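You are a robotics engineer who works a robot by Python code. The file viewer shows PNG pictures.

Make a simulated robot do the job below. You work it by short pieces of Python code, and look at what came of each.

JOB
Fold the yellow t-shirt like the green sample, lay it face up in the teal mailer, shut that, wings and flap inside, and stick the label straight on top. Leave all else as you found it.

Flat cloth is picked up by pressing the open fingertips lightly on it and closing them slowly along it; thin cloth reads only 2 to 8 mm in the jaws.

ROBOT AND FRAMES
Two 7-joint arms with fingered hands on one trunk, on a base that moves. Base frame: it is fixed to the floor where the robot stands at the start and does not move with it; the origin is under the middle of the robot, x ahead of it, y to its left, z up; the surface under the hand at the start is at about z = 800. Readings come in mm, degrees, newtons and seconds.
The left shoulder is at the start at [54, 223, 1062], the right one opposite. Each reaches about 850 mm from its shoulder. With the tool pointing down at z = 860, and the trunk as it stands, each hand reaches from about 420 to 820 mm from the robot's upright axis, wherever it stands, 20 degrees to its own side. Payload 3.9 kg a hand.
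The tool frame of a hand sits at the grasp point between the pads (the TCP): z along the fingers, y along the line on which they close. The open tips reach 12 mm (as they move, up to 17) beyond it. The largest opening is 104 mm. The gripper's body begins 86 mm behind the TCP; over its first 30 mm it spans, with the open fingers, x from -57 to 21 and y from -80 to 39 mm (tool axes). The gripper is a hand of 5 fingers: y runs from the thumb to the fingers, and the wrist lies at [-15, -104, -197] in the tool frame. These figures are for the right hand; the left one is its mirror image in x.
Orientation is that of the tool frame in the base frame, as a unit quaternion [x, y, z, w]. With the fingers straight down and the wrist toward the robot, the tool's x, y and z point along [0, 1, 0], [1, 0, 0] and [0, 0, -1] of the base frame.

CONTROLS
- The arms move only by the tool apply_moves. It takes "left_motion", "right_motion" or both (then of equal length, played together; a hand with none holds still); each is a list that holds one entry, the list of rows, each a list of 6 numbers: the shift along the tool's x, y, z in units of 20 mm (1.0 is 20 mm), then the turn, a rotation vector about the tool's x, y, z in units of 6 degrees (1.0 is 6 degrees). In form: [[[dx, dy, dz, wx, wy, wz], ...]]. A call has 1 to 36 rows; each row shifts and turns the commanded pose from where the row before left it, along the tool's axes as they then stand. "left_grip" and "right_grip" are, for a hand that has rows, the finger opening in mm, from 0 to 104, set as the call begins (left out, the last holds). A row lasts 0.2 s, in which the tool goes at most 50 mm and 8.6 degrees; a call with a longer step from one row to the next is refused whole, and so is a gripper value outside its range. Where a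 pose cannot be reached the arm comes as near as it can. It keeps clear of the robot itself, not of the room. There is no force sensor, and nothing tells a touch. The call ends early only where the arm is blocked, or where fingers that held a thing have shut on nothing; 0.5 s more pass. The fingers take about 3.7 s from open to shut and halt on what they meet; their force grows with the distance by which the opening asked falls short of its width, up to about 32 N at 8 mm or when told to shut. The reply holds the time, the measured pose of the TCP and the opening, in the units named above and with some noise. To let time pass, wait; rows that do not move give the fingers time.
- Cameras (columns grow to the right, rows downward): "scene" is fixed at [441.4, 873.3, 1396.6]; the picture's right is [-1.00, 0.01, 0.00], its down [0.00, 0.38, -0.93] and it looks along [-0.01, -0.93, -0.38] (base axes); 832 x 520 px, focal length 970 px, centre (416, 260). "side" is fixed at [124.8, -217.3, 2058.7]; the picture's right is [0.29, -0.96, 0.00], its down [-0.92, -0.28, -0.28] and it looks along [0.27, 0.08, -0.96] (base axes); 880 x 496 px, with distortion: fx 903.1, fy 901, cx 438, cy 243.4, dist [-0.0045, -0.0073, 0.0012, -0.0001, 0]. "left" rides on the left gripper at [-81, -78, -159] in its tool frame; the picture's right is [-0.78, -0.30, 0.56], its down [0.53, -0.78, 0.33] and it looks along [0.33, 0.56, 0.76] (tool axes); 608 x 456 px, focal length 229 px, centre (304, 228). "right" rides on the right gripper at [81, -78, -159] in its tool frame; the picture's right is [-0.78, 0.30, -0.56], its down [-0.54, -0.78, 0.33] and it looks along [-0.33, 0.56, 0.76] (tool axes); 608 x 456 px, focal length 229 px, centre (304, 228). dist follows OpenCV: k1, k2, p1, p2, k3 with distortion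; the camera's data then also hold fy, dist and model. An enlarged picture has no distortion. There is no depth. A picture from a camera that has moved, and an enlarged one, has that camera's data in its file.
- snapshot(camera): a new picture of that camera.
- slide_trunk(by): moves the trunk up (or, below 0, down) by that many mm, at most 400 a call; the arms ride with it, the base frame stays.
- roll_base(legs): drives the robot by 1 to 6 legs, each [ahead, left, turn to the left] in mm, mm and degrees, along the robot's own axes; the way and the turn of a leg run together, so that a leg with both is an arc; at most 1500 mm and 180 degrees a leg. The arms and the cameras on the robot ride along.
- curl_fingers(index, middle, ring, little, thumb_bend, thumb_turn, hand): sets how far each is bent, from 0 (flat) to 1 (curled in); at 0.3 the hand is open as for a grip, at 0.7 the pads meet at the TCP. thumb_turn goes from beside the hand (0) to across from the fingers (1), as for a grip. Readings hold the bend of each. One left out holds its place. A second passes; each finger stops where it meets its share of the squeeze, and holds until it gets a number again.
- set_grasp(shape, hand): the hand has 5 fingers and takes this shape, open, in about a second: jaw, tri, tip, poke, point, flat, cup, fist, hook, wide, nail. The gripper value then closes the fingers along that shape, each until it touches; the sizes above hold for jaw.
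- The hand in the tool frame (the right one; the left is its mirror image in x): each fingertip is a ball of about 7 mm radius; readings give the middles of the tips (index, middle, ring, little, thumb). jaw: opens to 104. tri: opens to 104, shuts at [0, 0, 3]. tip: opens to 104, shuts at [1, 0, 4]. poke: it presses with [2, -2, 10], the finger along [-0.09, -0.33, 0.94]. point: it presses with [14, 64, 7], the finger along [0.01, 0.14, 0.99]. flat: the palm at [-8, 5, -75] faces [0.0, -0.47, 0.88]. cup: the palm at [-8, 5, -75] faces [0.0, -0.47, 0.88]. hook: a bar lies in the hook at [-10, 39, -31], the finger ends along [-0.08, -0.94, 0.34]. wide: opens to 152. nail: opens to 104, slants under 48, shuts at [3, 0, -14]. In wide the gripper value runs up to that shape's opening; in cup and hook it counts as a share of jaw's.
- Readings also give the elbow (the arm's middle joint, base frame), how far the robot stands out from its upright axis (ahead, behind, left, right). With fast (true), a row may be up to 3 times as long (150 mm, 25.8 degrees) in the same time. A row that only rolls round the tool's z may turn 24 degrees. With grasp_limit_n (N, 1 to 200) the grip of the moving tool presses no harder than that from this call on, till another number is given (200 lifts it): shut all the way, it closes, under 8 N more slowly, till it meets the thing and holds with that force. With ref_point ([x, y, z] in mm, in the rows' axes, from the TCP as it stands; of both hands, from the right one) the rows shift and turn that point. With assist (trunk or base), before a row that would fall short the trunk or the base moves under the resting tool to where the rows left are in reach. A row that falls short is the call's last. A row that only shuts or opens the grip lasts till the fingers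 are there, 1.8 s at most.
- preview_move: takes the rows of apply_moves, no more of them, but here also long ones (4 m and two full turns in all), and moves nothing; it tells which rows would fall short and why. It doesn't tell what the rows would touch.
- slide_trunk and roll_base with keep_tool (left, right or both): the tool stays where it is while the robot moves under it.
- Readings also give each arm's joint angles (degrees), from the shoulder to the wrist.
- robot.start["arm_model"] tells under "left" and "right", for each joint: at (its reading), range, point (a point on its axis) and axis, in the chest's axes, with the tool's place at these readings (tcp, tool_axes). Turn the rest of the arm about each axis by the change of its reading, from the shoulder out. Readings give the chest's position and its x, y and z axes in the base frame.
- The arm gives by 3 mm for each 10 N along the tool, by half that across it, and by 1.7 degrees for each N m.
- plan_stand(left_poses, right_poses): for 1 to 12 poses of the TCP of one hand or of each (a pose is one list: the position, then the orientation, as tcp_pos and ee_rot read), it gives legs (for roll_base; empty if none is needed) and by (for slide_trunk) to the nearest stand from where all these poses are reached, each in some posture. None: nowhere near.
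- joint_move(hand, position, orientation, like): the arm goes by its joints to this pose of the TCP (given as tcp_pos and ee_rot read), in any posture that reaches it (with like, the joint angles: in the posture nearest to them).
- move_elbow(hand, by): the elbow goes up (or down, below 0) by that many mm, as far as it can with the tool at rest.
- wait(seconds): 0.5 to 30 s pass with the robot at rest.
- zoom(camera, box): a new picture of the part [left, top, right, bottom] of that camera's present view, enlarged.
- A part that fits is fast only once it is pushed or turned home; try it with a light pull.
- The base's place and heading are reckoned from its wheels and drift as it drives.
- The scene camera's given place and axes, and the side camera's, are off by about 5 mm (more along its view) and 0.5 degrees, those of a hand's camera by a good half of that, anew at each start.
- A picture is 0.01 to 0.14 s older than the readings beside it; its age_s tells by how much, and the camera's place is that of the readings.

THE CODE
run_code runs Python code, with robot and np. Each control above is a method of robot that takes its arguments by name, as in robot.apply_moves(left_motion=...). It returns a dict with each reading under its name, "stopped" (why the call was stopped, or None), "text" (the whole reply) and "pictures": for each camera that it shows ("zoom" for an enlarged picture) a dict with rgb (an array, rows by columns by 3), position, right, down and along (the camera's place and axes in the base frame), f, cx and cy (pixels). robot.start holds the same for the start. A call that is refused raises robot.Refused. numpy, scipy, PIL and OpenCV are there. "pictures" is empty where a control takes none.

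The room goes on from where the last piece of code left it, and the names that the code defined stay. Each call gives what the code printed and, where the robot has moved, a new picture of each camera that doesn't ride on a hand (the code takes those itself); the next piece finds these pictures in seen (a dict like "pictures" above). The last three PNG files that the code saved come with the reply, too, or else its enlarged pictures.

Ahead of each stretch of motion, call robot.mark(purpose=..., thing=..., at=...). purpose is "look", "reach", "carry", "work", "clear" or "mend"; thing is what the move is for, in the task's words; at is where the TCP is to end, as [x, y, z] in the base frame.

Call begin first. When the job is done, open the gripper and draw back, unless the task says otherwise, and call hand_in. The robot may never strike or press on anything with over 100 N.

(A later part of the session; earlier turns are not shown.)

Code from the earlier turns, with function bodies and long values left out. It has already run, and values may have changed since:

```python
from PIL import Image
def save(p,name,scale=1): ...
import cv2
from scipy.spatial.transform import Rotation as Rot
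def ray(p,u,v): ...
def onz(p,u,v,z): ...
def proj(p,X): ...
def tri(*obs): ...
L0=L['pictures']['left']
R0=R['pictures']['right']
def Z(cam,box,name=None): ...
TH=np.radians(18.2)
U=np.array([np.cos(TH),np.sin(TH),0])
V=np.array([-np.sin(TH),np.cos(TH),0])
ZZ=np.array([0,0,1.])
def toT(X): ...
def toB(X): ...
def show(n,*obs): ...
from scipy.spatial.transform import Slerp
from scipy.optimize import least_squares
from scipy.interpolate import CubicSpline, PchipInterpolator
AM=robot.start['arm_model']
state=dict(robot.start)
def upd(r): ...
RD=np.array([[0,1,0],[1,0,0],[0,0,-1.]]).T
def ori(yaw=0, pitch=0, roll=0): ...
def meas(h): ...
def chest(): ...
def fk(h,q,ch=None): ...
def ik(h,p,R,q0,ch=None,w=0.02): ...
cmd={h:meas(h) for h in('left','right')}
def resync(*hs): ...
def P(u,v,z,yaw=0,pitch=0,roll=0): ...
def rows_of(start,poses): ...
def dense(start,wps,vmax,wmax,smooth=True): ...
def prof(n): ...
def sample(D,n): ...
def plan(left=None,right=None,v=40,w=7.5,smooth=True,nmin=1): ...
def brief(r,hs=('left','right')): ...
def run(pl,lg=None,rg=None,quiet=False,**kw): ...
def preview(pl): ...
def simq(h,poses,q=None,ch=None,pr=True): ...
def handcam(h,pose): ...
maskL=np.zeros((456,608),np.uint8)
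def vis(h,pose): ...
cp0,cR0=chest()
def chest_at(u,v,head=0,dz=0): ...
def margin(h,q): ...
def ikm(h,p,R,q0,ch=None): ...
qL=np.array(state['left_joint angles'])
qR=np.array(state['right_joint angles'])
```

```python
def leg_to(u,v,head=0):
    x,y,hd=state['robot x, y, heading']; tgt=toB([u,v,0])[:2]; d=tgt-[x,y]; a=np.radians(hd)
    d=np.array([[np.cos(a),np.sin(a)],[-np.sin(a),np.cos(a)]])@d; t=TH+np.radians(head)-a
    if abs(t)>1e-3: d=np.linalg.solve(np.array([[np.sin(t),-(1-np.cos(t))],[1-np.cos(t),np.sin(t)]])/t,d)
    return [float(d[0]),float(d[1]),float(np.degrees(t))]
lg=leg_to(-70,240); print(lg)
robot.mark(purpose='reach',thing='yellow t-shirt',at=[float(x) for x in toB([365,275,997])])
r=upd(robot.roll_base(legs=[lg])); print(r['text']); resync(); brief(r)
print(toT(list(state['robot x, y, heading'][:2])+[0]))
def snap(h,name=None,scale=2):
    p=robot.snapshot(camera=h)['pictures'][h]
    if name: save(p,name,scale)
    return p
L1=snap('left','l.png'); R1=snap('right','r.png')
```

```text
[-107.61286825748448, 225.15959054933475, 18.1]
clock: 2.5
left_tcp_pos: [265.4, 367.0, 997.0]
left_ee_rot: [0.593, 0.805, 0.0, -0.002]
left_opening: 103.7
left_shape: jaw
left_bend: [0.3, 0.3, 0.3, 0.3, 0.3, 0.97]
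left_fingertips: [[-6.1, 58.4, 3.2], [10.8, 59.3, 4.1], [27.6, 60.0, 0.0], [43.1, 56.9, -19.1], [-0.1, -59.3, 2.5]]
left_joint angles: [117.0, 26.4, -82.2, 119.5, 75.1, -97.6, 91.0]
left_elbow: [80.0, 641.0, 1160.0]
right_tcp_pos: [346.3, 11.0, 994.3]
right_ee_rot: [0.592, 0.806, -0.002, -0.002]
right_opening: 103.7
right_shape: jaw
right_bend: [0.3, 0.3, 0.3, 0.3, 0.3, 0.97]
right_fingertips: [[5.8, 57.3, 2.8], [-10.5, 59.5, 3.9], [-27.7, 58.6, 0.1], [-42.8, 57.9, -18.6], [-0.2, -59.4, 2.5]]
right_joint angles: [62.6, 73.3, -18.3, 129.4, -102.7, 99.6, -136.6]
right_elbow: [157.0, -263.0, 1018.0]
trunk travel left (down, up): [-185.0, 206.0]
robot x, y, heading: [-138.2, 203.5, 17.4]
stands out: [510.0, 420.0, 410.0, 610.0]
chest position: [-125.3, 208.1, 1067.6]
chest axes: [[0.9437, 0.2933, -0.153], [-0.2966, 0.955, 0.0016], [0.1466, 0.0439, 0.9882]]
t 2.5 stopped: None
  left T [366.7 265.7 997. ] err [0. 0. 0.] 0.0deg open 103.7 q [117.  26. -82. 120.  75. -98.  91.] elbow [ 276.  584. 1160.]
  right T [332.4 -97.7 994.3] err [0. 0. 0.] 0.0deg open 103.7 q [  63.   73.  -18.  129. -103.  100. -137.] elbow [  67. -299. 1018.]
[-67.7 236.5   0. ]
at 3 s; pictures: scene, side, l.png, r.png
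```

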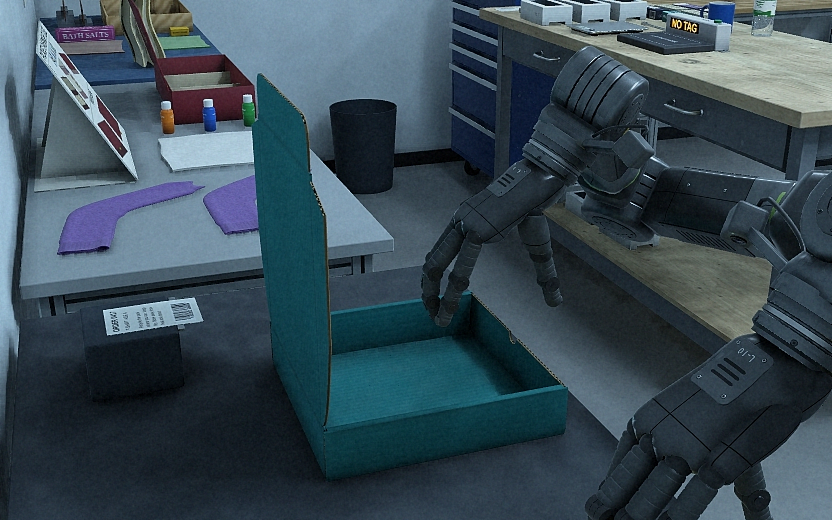

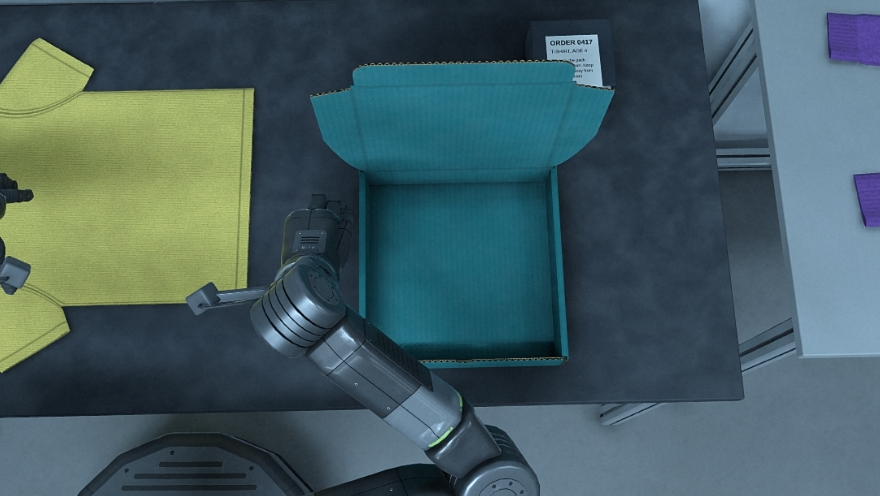

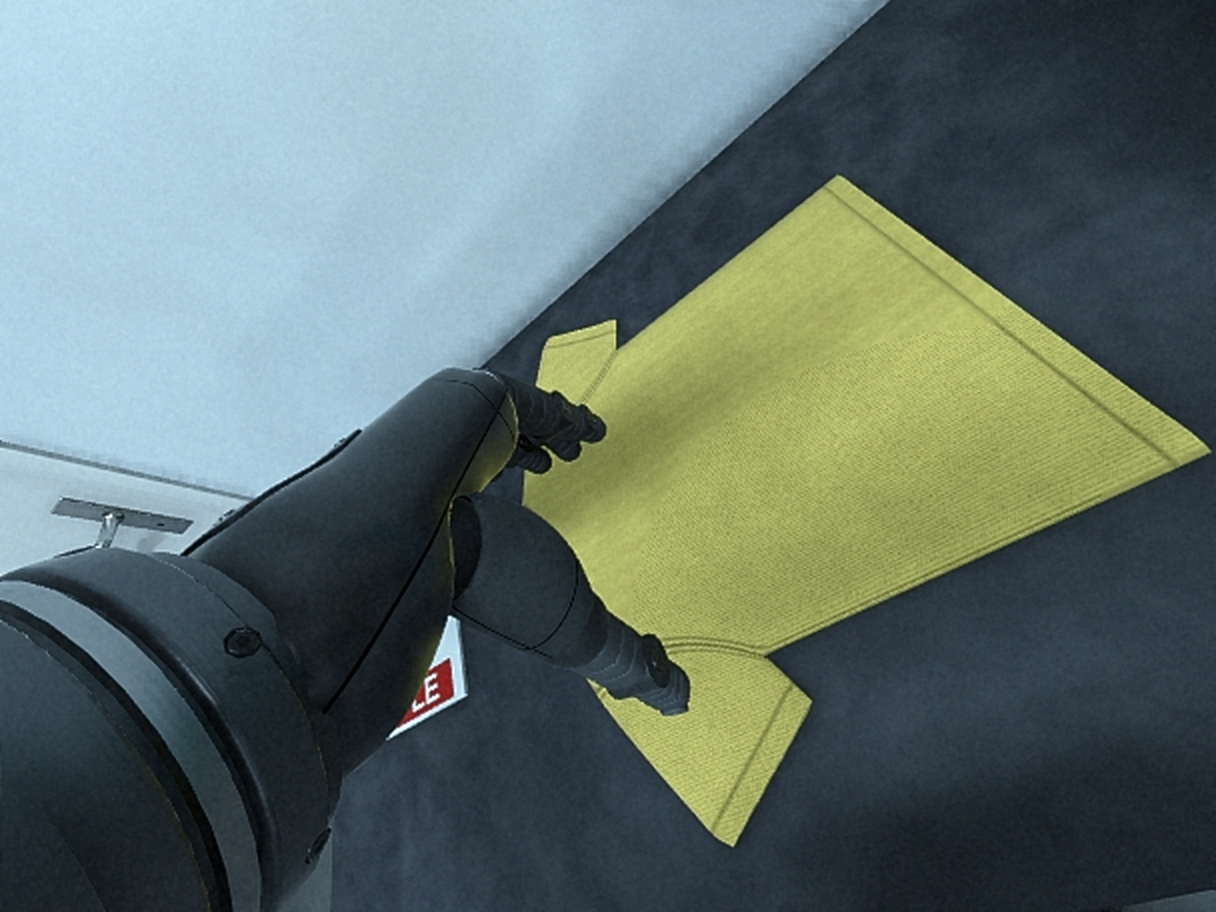

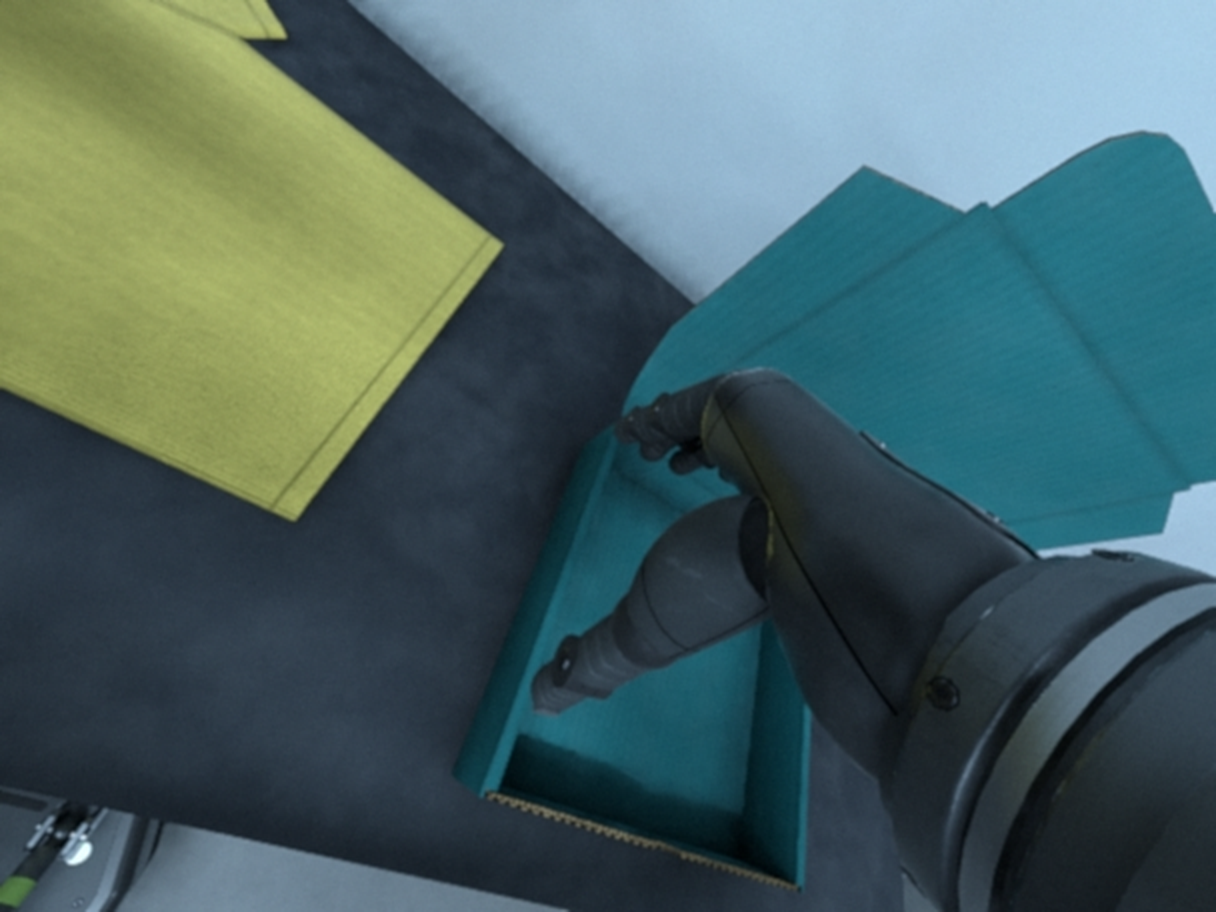

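```python
for n,(x,y) in dict(sign1=(468,697),sign2=(388,740),hemfar=(838,176),hemnear=(1211,451),pitnear=(768,655),slnA=(812,702),slnB=(733,846),pitfar=(618,349),slfA=(615,320),slfB=(548,338),neck=(524,500),back1=(887,0),back2=(485,366),tabfront=(332,850)).items():
    print(n,toT(onz(L1,x/2,y/2,801)))
for n,(x,y) in dict(hemfar=(504,244),hemnear=(296,521),pitfar=(245,39),slfA=(287,39)).items():
    print('R',n,toT(onz(R1,x/2,y/2,801)))
for a in [(370,470,990,60),(360,480,980,70),(380,450,1000,75),(350,500,970,55)]:
    ps=P(*a); print(a); vis('left',ps); pl=plan(left=[ps]); simq('left',pl['left'])
```

```text
sign1 [403.6 582.  801. ]
sign2 [405.5 714.5 801. ]
hemfar [656.4  19.7 801. ]
hemnear [325.4  21.4 801. ]
pitnear [325.3 282.1 801. ]
slnA [289.9 269.7 801. ]
slnB [233.9 360.1 801. ]
pitfar [660.5 279.1 801. ]
slfA [700.8 266.8 801. ]
slfB [756.6 354.8 801. ]
neck [566.3 454.1 801. ]
back1 [ 808.1 -128.8  801. ]
back2 [802.3 462.6 801. ]
tabfront [330.1 819.9 801. ]
R hemfar [660.6  21.1 801. ]
R hemnear [327.3  18.5 801. ]
R pitfar [660.6 278.3 801. ]
R slfA [695.6 266.1 801. ]
(370, 470, 990, 60)
900 ###########            
825 ##############         
750 ###############        
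675 ###############        
600 ################       
525 ################       
450 #################      
375 ##......##########     
300 ..........######       
225 ............###        
left q [ 131.   45. -102.  120.   87. -113.  129.] worst err 0.0 elbow [ 204.  673. 1189.]
(360, 480, 980, 70)
900                        
825 ############           
750 #############          
675 ##############         
600 ###############        
525 ################       
450 #################      
375 ########.########      
300 ###.....########       
225 #...........###        
left q [ 133.   43. -108.  120.   91. -113.  139.] worst err 0.0 elbow [ 201.  669. 1200.]
(380, 450, 1000, 75)
900                        
825 #############          
750 ##############         
675 ###############        
600 ################       
525 #################      
450 ##################     
375 #################      
300 ####....#########      
225 ##...........###       
left q [ 136.   35. -110.  111.   97. -113.  142.] worst err 0.0 elbow [ 218.  630. 1224.]
(350, 500, 970, 55)
900 #########              
825 #############          
750 ###############        
675 ###############        
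600 ###############        
525 ################       
450 ################       
375 #.......#########      
300 .........#######       
225 ...........####        
left q [ 126.   54.  -99.  128.   81. -113.  123.] worst err 0.0 elbow [ 180.  710. 1157.]
at 3 s; pictures: none, as the robot has not moved
```

```python
def mark(purpose,thing,T): robot.mark(purpose=purpose,thing=thing,at=[float(x) for x in toB(T)])
mark('look','green sample',[370,440,990])
r=run(plan(left=[P(370,440,990,50)]))
L2=snap('left','l.png')
```

```text
t 5.4 stopped: None
  left T [369.  441.2 991.1] err [-1.   1.2  1.1] 0.3deg open 103.7 q [ 140.   40. -112.  122.   89. -102.  124.] elbow [ 192.  656. 1230.]
at 5 s; pictures: scene, side, l.png
```

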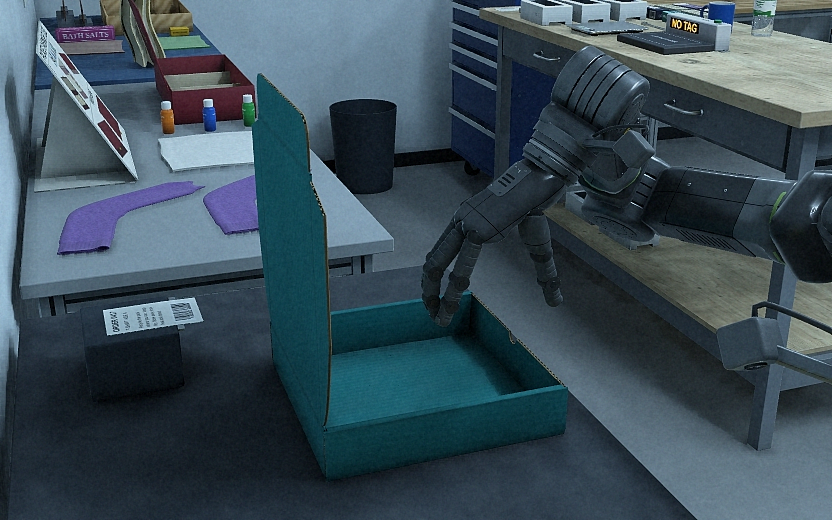

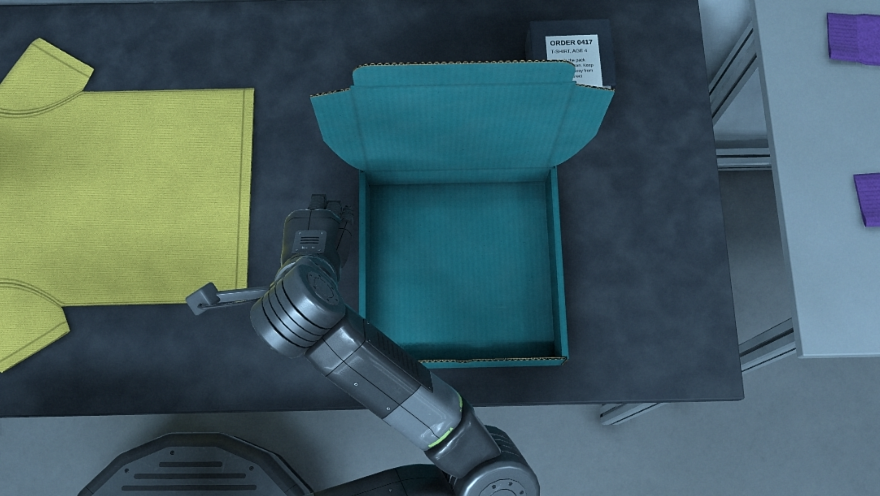

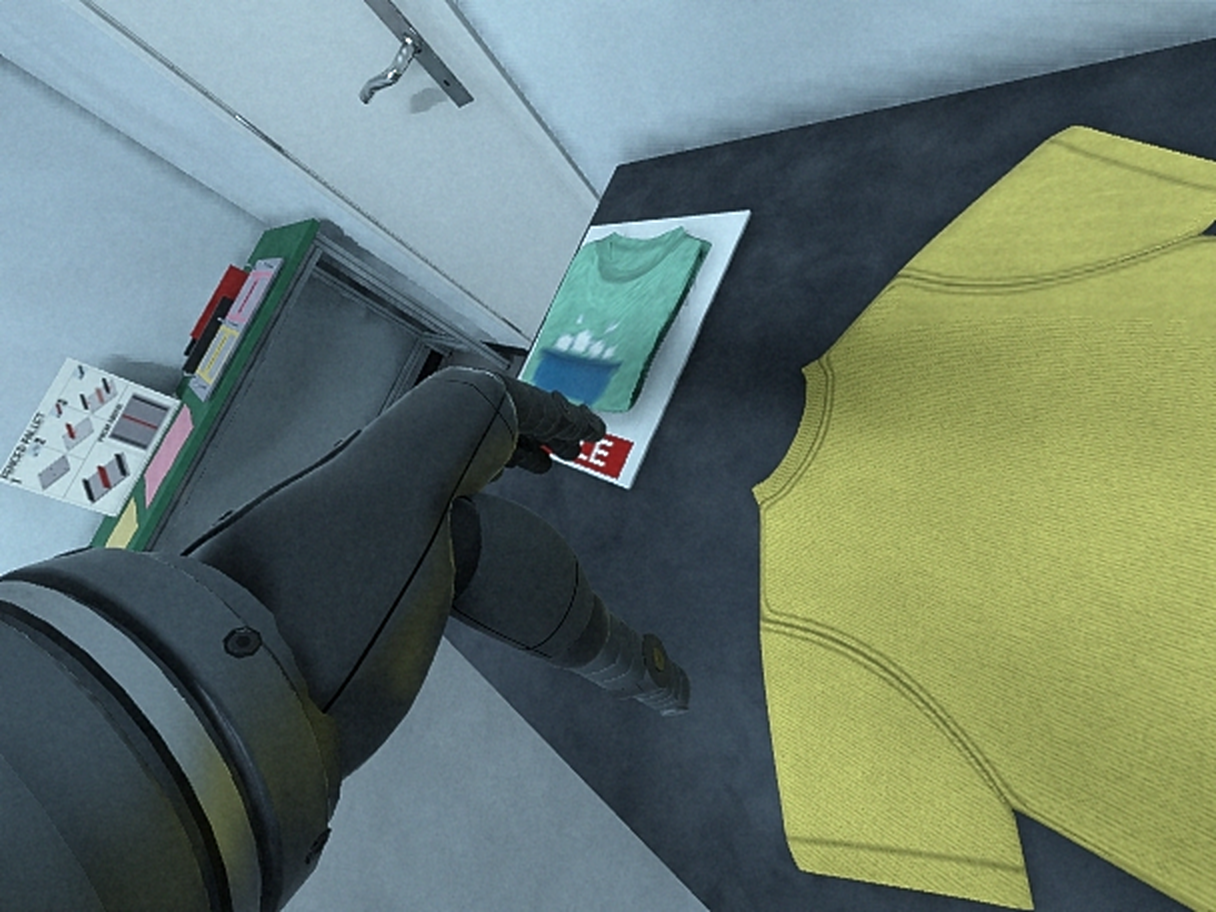

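```python
Zs=Z('left',[245,90,395,250]); save(Zs,'a.png',2)
def ortho(p,u0,u1,v0,v1,z=801,s=2,name=None,grid=50):
    us=np.arange(u1,u0,-1/s); vs=np.arange(v1,v0,-1/s)
    UU,VV=np.meshgrid(us,vs,indexing='ij'); X=UU[...,None]*U+VV[...,None]*V+z*ZZ-p['position']
    d=X@p['along']; x=X@p['right']/d; y=X@p['down']/d
    if p.get('dist') is not None:
        k1,k2,p1,p2,k3=p['dist']; r2=x*x+y*y; ss=1+k1*r2+k2*r2*r2
        x,y=x*ss+2*p1*x*y+p2*(r2+2*x*x), y*ss+p1*(r2+2*y*y)+2*p2*x*y
    mx=(p['cx']+p['f']*x-.5).astype(np.float32); my=(p['cy']+p.get('fy',p['f'])*y-.5).astype(np.float32); mx[d<=0]=-9
    im=cv2.remap(np.ascontiguousarray(p['rgb']),mx,my,cv2.INTER_CUBIC)
    if grid:
        ov=im.copy()
        for u in range(int(np.ceil(u0/grid))*grid,int(u1),grid):
            yy=int(round((u1-u)*s)); cv2.line(ov,(0,yy),(im.shape[1],yy),(255,80,80),1); cv2.putText(im,str(u),(2,yy-3),0,.45,(255,255,255),1); cv2.putText(ov,str(u),(2,yy-3),0,.45,(255,255,255),1)
        for v in range(int(np.ceil(v0/grid))*grid,int(v1),grid):
            xx=int(round((v1-v)*s)); cv2.line(ov,(xx,0),(xx,im.shape[0]),(255,80,80),1); cv2.putText(im,str(v),(xx+2,14),0,.45,(255,255,255),1); cv2.putText(ov,str(v),(xx+2,14),0,.45,(255,255,255),1)
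        im=cv2.addWeighted(im,.65,ov,.35,0)
    if name: Image.fromarray(im).save(name)
    return im
ortho(Zs,380,720,540,880,z=818,s=3,name='b.png')
ortho(L2,200,800,180,850,z=801,s=1.5,name='c.png')
show('board corner',(L1,468/2,697/2),(L2,628/2,488/2));
```

```text
board corner B [200.9 689.5 792.1] T [406.2 592.3 792.1] [0.4, 0.4]
at 5 s; pictures: a.png, b.png, c.png
```

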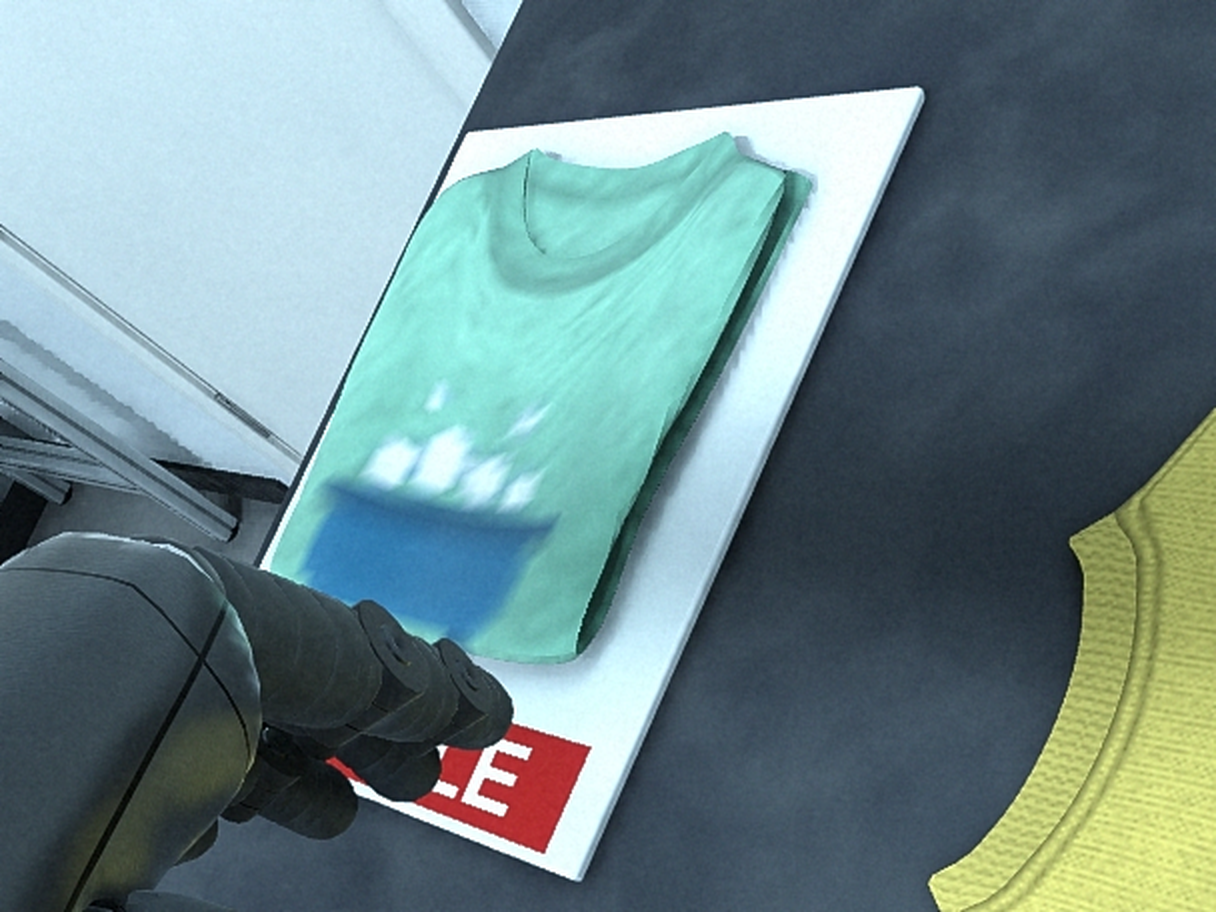

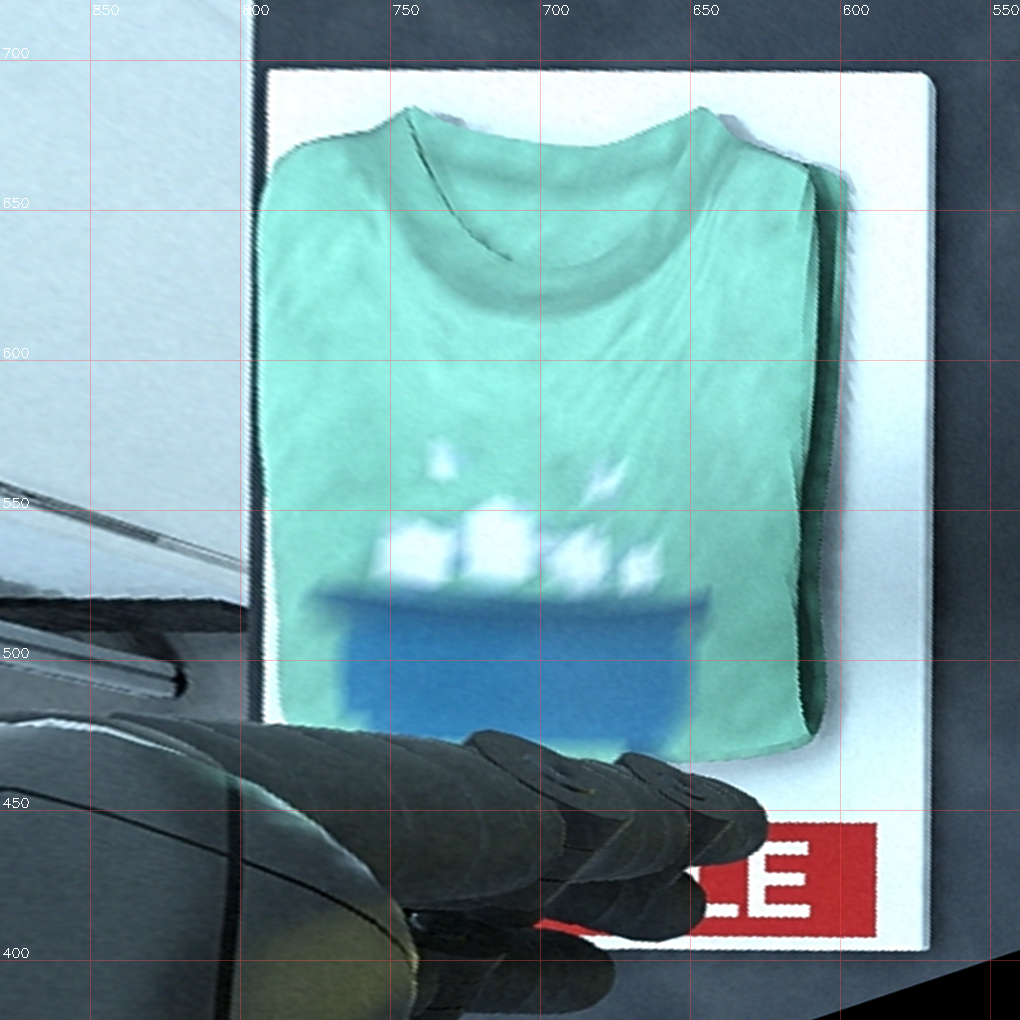

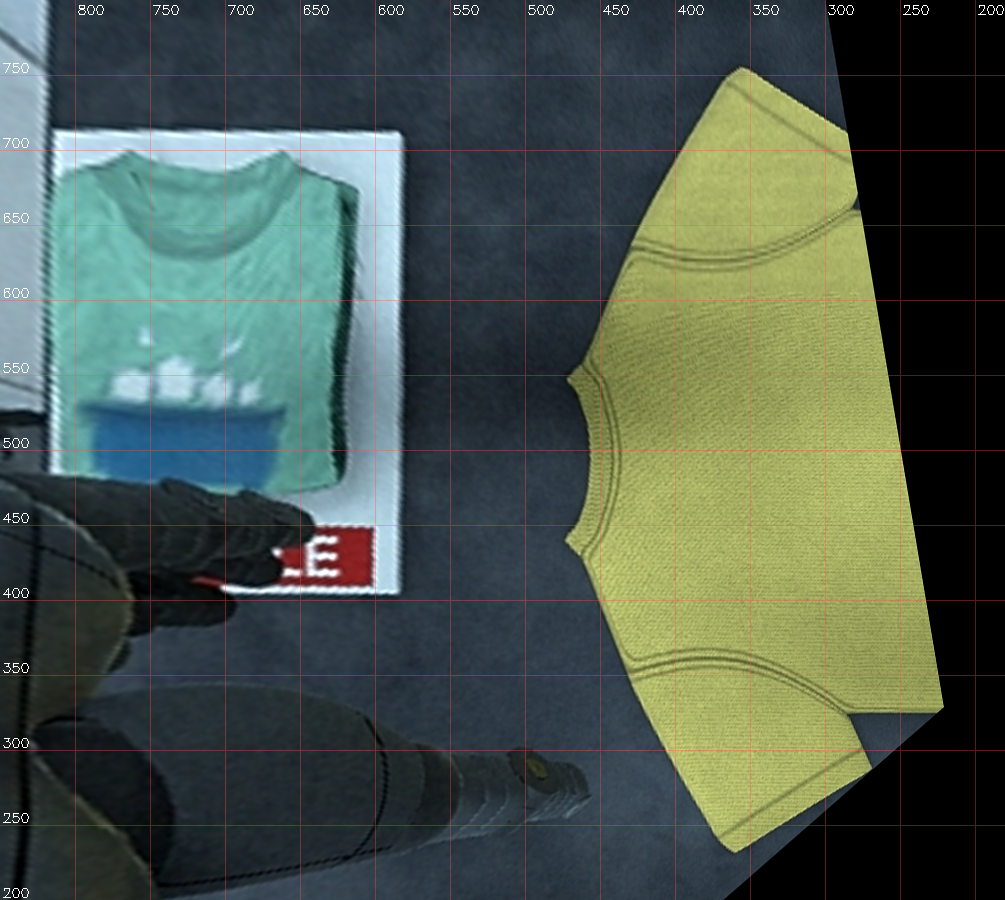

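```python
def pq(ps): return [float(x) for x in np.r_[ps[0],Rot.from_matrix(ps[1]).as_quat()]]
nearL=[P(268,340,818,15),P(400,340,950,5,-15),P(520,340,830,0,-30)]; nearR=[P(352,42,818,0),P(440,42,830,0,-30)]
farL=[P(718,340,818,-15),P(590,340,950,-5,15),P(465,340,830,0,30)]; farR=[P(635,42,818,0),P(545,42,830,0,30)]
for n,(a,b) in dict(near=(nearL,nearR),far=(farL,farR),both=(nearL+farL,nearR+farR)).items():
    r=robot.plan_stand(left_poses=[pq(x) for x in a],right_poses=[pq(x) for x in b]); print(n,r['text'])
qL=np.array(state['left_joint angles']); qR=np.array([94,60,-98,139,-138,79,-94.])
for bu,dz,(a,b) in[(-68,120,(nearL,nearR)),(-68,170,(nearL,nearR)),(-140,0,(nearL,nearR)),(-10,120,(farL,farR)),(-30,0,(farL,farR))]:
    ch=chest_at(bu,236,0,dz); print('base',bu,dz)
    for h,l in(('left',a),('right',b)):
        for ps in l:
            q,e=ikm(h,*ps,qL if h=='left' else qR,ch); print('  ',h,toT(ps[0]),q.round(),'err %.0f margin %.0f'%(e,margin(h,q)),toT(fk(h,q,ch)[2][3]).round())
```

```text
near legs: [[75.0, 0.0, 0.0]]
by: 100.0
far legs: [[150.0, 75.0, 0.0]]
by: 0.0
both legs: [[225.0, -225.0, 0.0]]
by: 200.0
base -68 120
   left [268. 340. 818.] [  83.   29. -117.  135.   26. -101.  129.] err 0 margin 9 [ 267.  601. 1092.]
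   left [400. 340. 950.] [ 105.   36. -100.  113.   70.  -80.   85.] err 0 margin 31 [ 260.  637. 1208.]
   left [520. 340. 830.] [ 85.  18. -90.  59.  76. -75.  43.] err 0 margin 40 [ 295.  540. 1109.]
   right [352.  42. 818.] [  74.   57.  -99.  128. -158.   71.  -93.] err 0 margin 6 [ 160. -252. 1097.]
   right [440.  42. 830.] [  88.   40.  -97.   88. -104.   71. -129.] err 0 margin 43 [ 244. -183. 1131.]
base -68 170
   left [268. 340. 818.] [  62.   34. -104.  129.   11. -101.  115.] err 0 margin 14 [ 209.  624. 1058.]
   left [400. 340. 950.] [ 96.  36. -98. 112.  62. -79.  85.] err 0 margin 32 [ 261.  637. 1215.]
   left [520. 340. 830.] [ 79.  15. -86.  53.  71. -72.  40.] err 0 margin 38 [ 288.  526. 1124.]
   right [352.  42. 818.] [  82.   52. -117.  122. -163.   64.  -81.] err 5 margin 1 [ 192. -232. 1162.]
   right [440.  42. 830.] [  83.   38.  -98.   84. -107.   67. -129.] err 0 margin 43 [ 245. -173. 1155.]
base -140 0
   left [268. 340. 818.] [ 110.   31. -112.  134.   53.  -90.  122.] err 0 margin 10 [ 199.  612. 1112.]
   left [400. 340. 950.] [ 119.   30. -100.   94.   87.  -81.   68.] err 0 margin 34 [ 189.  608. 1162.]
   left [520. 340. 830.] [ 98.   3. -90.  25.  87. -83.  23.] err 0 margin 23 [ 242.  454. 1057.]
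   right [352.  42. 818.] [  97.   55.  -98.  123. -132.   71. -103.] err 0 margin 21 [ 118. -244. 1054.]
   right [440.  42. 830.] [ 102.   32.  -98.   72.  -90.   80. -141.] err 0 margin 31 [ 200. -146. 1077.]
base -10 120
   left [718. 340. 818.] [ 77.  11. -73.  40.  56. -46.  17.] err 0 margin 34 [ 348.  502. 1067.]
   left [590. 340. 950.] [ 82.  37. -81. 106.  29. -70.  70.] err 0 margin 38 [ 306.  640. 1106.]
   left [465. 340. 830.] [ 44.  39. -79. 121. -25. -79.  86.] err 0 margin 23 [201. 648. 965.]
   right [635.  42. 818.] [  88.   35. -104.   78. -130.   47. -115.] err 0 margin 34 [ 318. -158. 1127.]
   right [545.  42. 830.] [ 111.   21. -146.  109. -163.   69.  -46.] err 69 margin 1 [ 349.  -96. 1231.]
base -30 0
   left [718. 340. 818.] [ 89.  12. -75.  41.  64. -56.  16.] err 0 margin 35 [ 345.  506. 1013.]
   left [590. 340. 950.] [103.  36. -86. 102.  48. -71.  67.] err 0 margin 42 [ 300.  635. 1083.]
   left [465. 340. 830.] [ 68.  40. -83. 132.  -3. -91.  85.] err 0 margin 12 [250. 656. 929.]
   right [635.  42. 818.] [ 100.   36. -101.   80. -117.   56. -125.] err 0 margin 46 [ 300. -164. 1065.]
   right [545.  42. 830.] [ 123.   38. -138.  118. -163.   62.  -62.] err 30 margin 1 [ 272. -179. 1156.]
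at 5 s; pictures: scene, side
```

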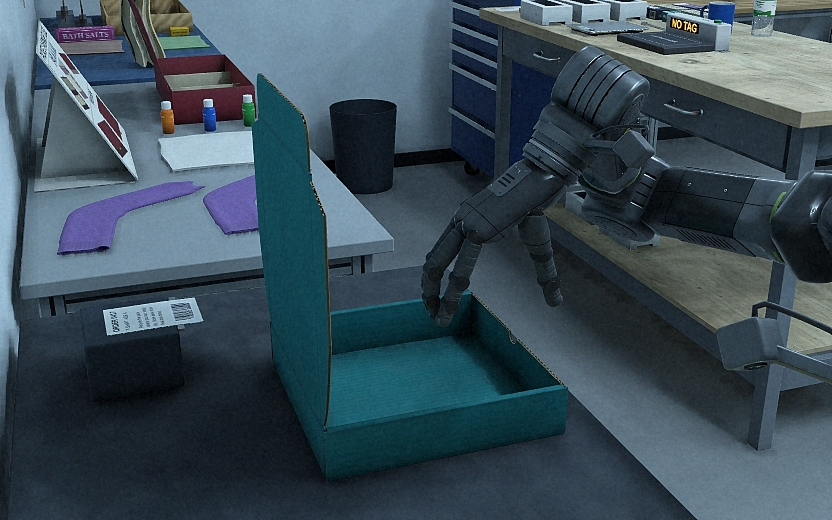

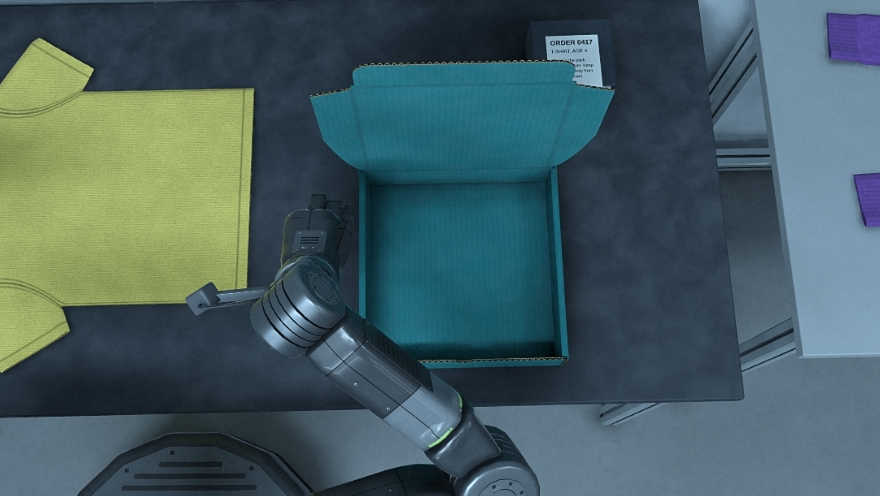

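```python
mark('reach','yellow t-shirt',[270,335,840])
r=upd(robot.slide_trunk(by=120,keep_tool='both')); brief(r); print(state['chest position'],state['chest axes'],state['trunk travel left (down, up)'],state['stands out']); resync()
pl=plan(left=[P(300,365,900,28),P(276,340,845,22)],right=[P(345,10,920,0),P(351,42,845,0)])
preview(pl); simq('left',pl['left']); simq('right',pl['right']);
```

```text
t 7.8 stopped: None
  left T [368.2 441.1 990.5] err [-1.8  1.1  0.5] 0.3deg open 103.7 q [ 119.   36. -123.  120.   73.  -90.  133.] elbow [ 204.  636. 1309.]
  right T [332.  -97.4 994.3] err [-0.4  0.3  0. ] 0.2deg open 103.7 q [  35.   76.  -27.  129. -120.   76. -134.] elbow [   2. -302. 1130.]
[-160.6, 197.8, 1191.6] [[0.9546, 0.2964, -0.0283], [-0.2965, 0.955, 0.0009], [0.0273, 0.0075, 0.9996]] [-305.0, 86.0] [490.0, 360.0, 480.0, 620.0]
every row is in reach
left fingertips at the last pose, as now bent (base frame): [[206.0, 442.0, 843.0], [195.0, 455.0, 842.0], [185.0, 469.0, 846.0], [173.0, 479.0, 865.0], [113.0, 370.0, 844.0]]
right fingertips at the last pose, as now bent (base frame): [[372.0, 174.0, 843.0], [378.0, 158.0, 842.0], [384.0, 142.0, 846.0], [387.0, 127.0, 865.0], [263.0, 131.0, 844.0]]
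left q [  99.   18. -131.  130.   45.  -86.  147.] worst err 0.0 elbow [ 268.  544. 1216.]
right q [  32.   47.  -49.  123. -157.   80. -123.] worst err 0.0 elbow [  70. -215.  995.]
at 8 s; pictures: scene, side
```

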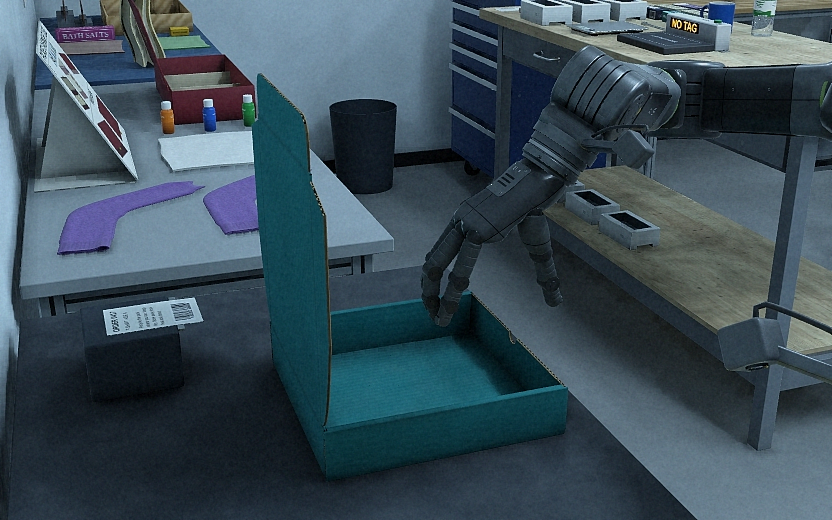

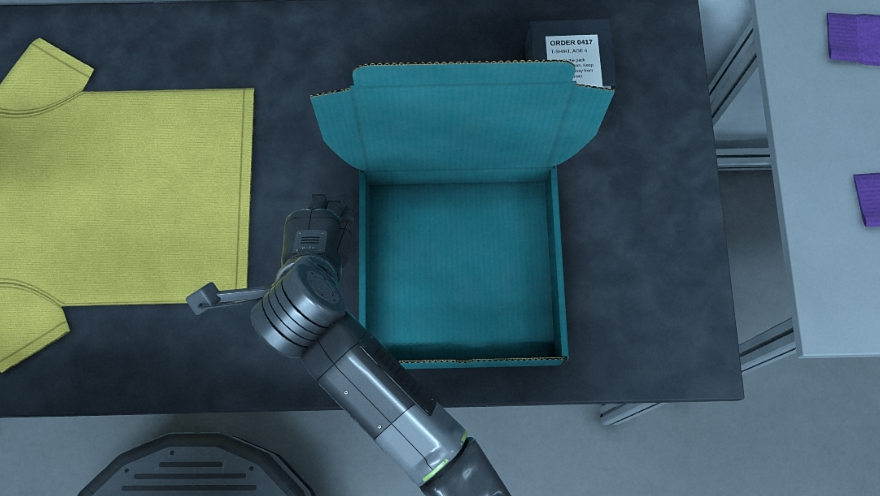

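```python
pl=plan(left=[P(305,365,905,28),P(282,340,835,20)],right=[P(345,10,920,0),P(352,42,835,0)],v=28,nmin=13)
r=run(pl,lg=40,rg=34)
print(state['left_fingertips'],state['right_fingertips'])
L3=snap('left','l.png'); R3=snap('right','r.png')
```

```text
t 11.6 stopped: None
  left T [282.9 339.  836.4] err [ 0.9 -1.   1.4] 0.4deg open 41.2 q [  92.   23. -126.  128.   40.  -90.  139.] elbow [ 262.  571. 1180.]
  right T [351.4  42.6 836.6] err [-0.6  0.6  1.6] 0.1deg open 31.7 q [  32.   47.  -51.  122. -158.   80. -123.] elbow [  71. -216.  994.]
[[-6.6, 26.6, 4.0], [11.0, 27.0, 4.1], [26.7, 27.9, 0.4], [42.2, 30.1, -11.9], [-0.5, -27.8, 2.0]] [[6.4, 23.9, 4.2], [-10.4, 24.0, 3.9], [-26.8, 24.9, 0.2], [-42.4, 26.1, -12.4], [0.3, -25.7, 2.3]]
at 12 s; pictures: scene, side, l.png, r.png
```

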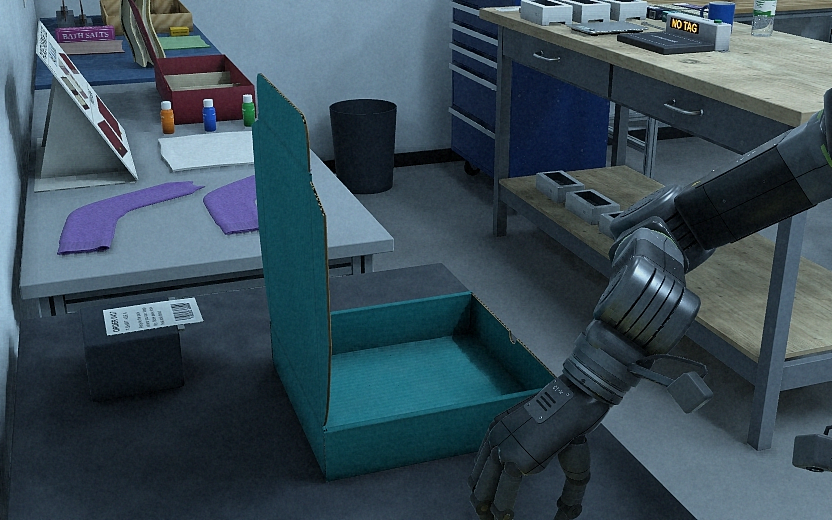

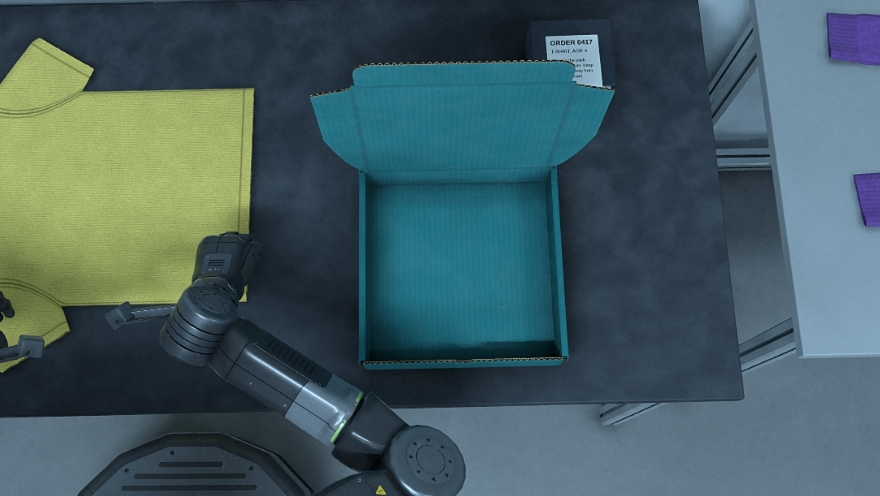

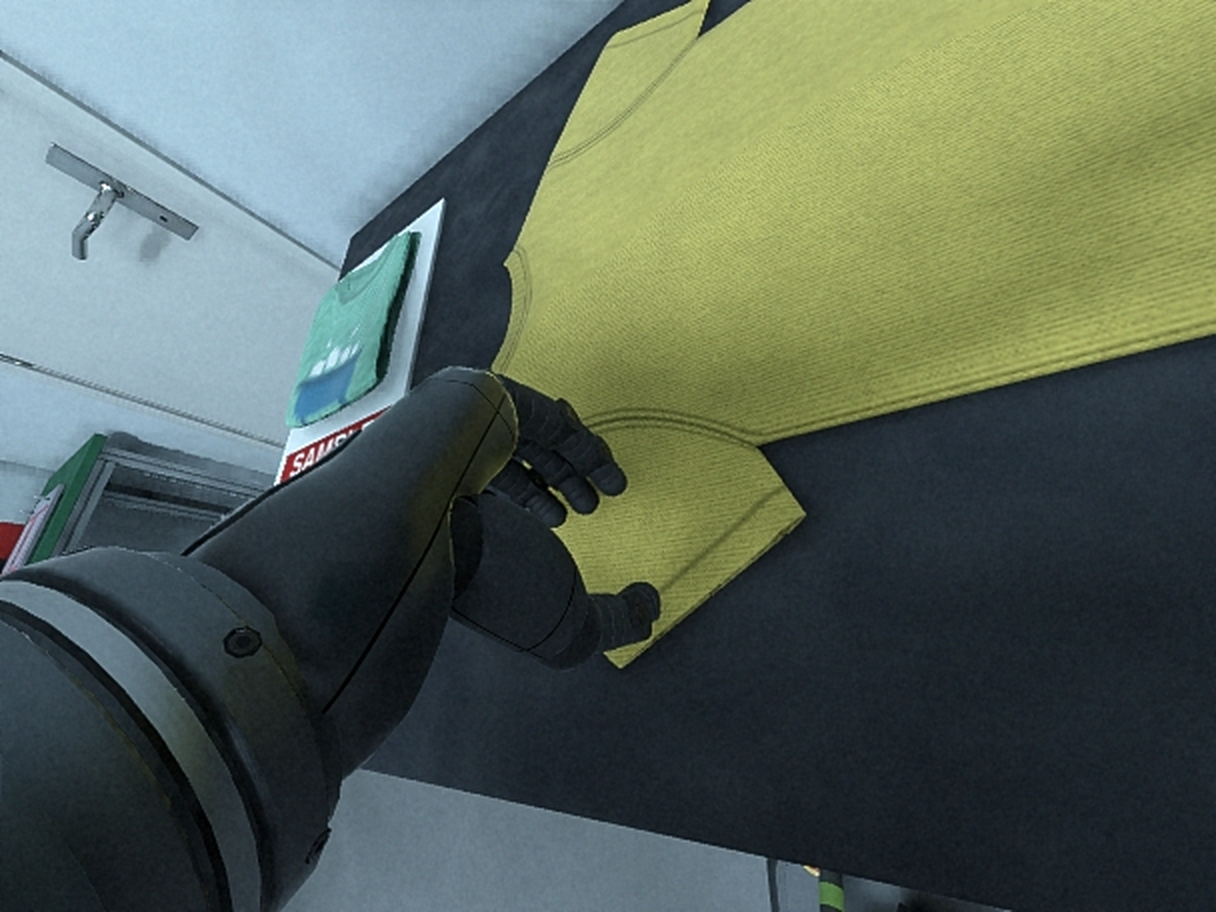

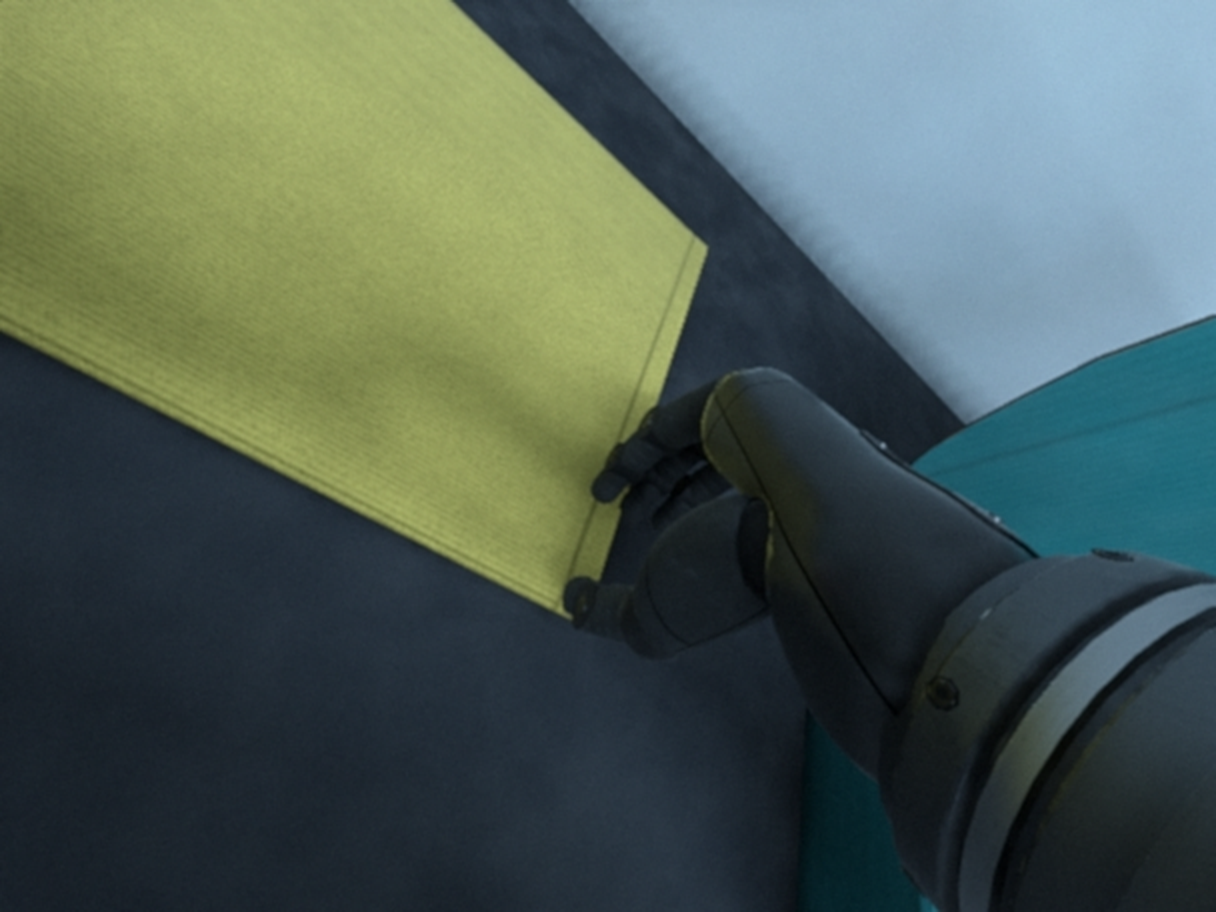

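```python
def show2(n,*obs): return show(n,*[(p,x/2,y/2) for p,x,y in obs])
show2('slA',(L1,812,702),(L3,806,514),(L2,1033,909))
show2('slB',(L1,733,846),(L3,622,668),(L2,801,871))
show2('pit',(L1,768,655),(L3,760,445),(L2,1014,809))
show2('hem far',(L1,838,176),(R1,504,244),(R3,708,246))
show2('hem near',(L1,1211,451),(R1,296,521))
show2('collar far',(L2,803,367),(L3,503,263))
show2('board far',(L2,750,210),(L3,444,198))
for z in (800,802,804):
    print(z,toT(onz(R3,0,331/2,z)),toT(onz(R3,555/2,611/2,z)),toT(onz(R3,601/2,578/2,z)),toT(onz(L3,1216/2,334/2,z)),toT(onz(L3,806/2,514/2,z)),toT(onz(L3,622/2,668/2,z)))
def tips(h):
    p,R=meas(h); return np.array([p+R@np.array(t) for t in state[h+'_fingertips']])
print(toT(tips('left')),toT(tips('right')))
print([proj(L3,t)*2 for t in tips('left')],[proj(R3,t)*2 for t in tips('right')])
Zs2=Z('left',[120,90,260,250]); save(Zs2,'a.png',2)
ortho(Zs2,380,720,540,880,z=818,s=3,name='b.png');
```

```text
slA B [191.1 346.2 804.3] T [289.6 269.2 804.3] [0.4, 0.5, 0.9]
slB B [109.8 413.9 803.4] T [233.6 358.9 803.4] [0.6, 0.7, 1.0]
pit B [220.4 370.9 800.1] T [325.2 283.5 800.1] [1.2, 0.8, 1.6]
hem far B [615.1 224.7 805. ] T [654.5  21.3 805. ] [1.6, 1.3, 1.1]
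hem near B [304.7 120.3 796.6] T [327.   19.1 796.6] [1.2, 1.2]
collar far B [374.4 619.8 801.3] T [549.3 471.8 801.3] [0.2, 0.2]
board far B [493.8 775.  802.8] T [711.1 582.  802.8] [0.9, 0.9]
800 [325.1 240.2 800. ] [327.2  34.3 800. ] [351.8  17.  800. ] [325.8 145.  800. ] [291.1 269.6 800. ] [233.7 360.3 800. ]
802 [324.6 239.  802. ] [326.7  35.2 802. ] [351.   18.1 802. ] [324.9 145.9 802. ] [290.6 269.3 802. ] [233.8 359.  802. ]
804 [324.1 237.8 804. ] [326.1  36.1 804. ] [350.2  19.2 804. ] [324.  146.8 804. ] [290.  268.9 804. ] [233.8 357.8 804. ]
[[310.2 342.1 832.4]
 [304.4 358.7 832.2]
 [299.8 373.7 835.9]
 [296.5 389.  848.2]
 [257.  328.8 834.5]] [[375.3  49.  832.4]
 [375.4  32.2 832.7]
 [376.3  15.8 836.4]
 [377.6   0.2 849. ]
 [325.7  42.8 834.3]]
[array([614.2, 483.7]), array([584.6, 502.6]), array([554.3, 515.7]), array([511.7, 522. ]), array([641.9, 603.8])] [array([600.6, 488.7]), array([629.5, 506.9]), array([661.3, 520.7]), array([704.5, 528.8]), array([576.8, 599. ])]
at 12 s; pictures: a.png, b.png
```

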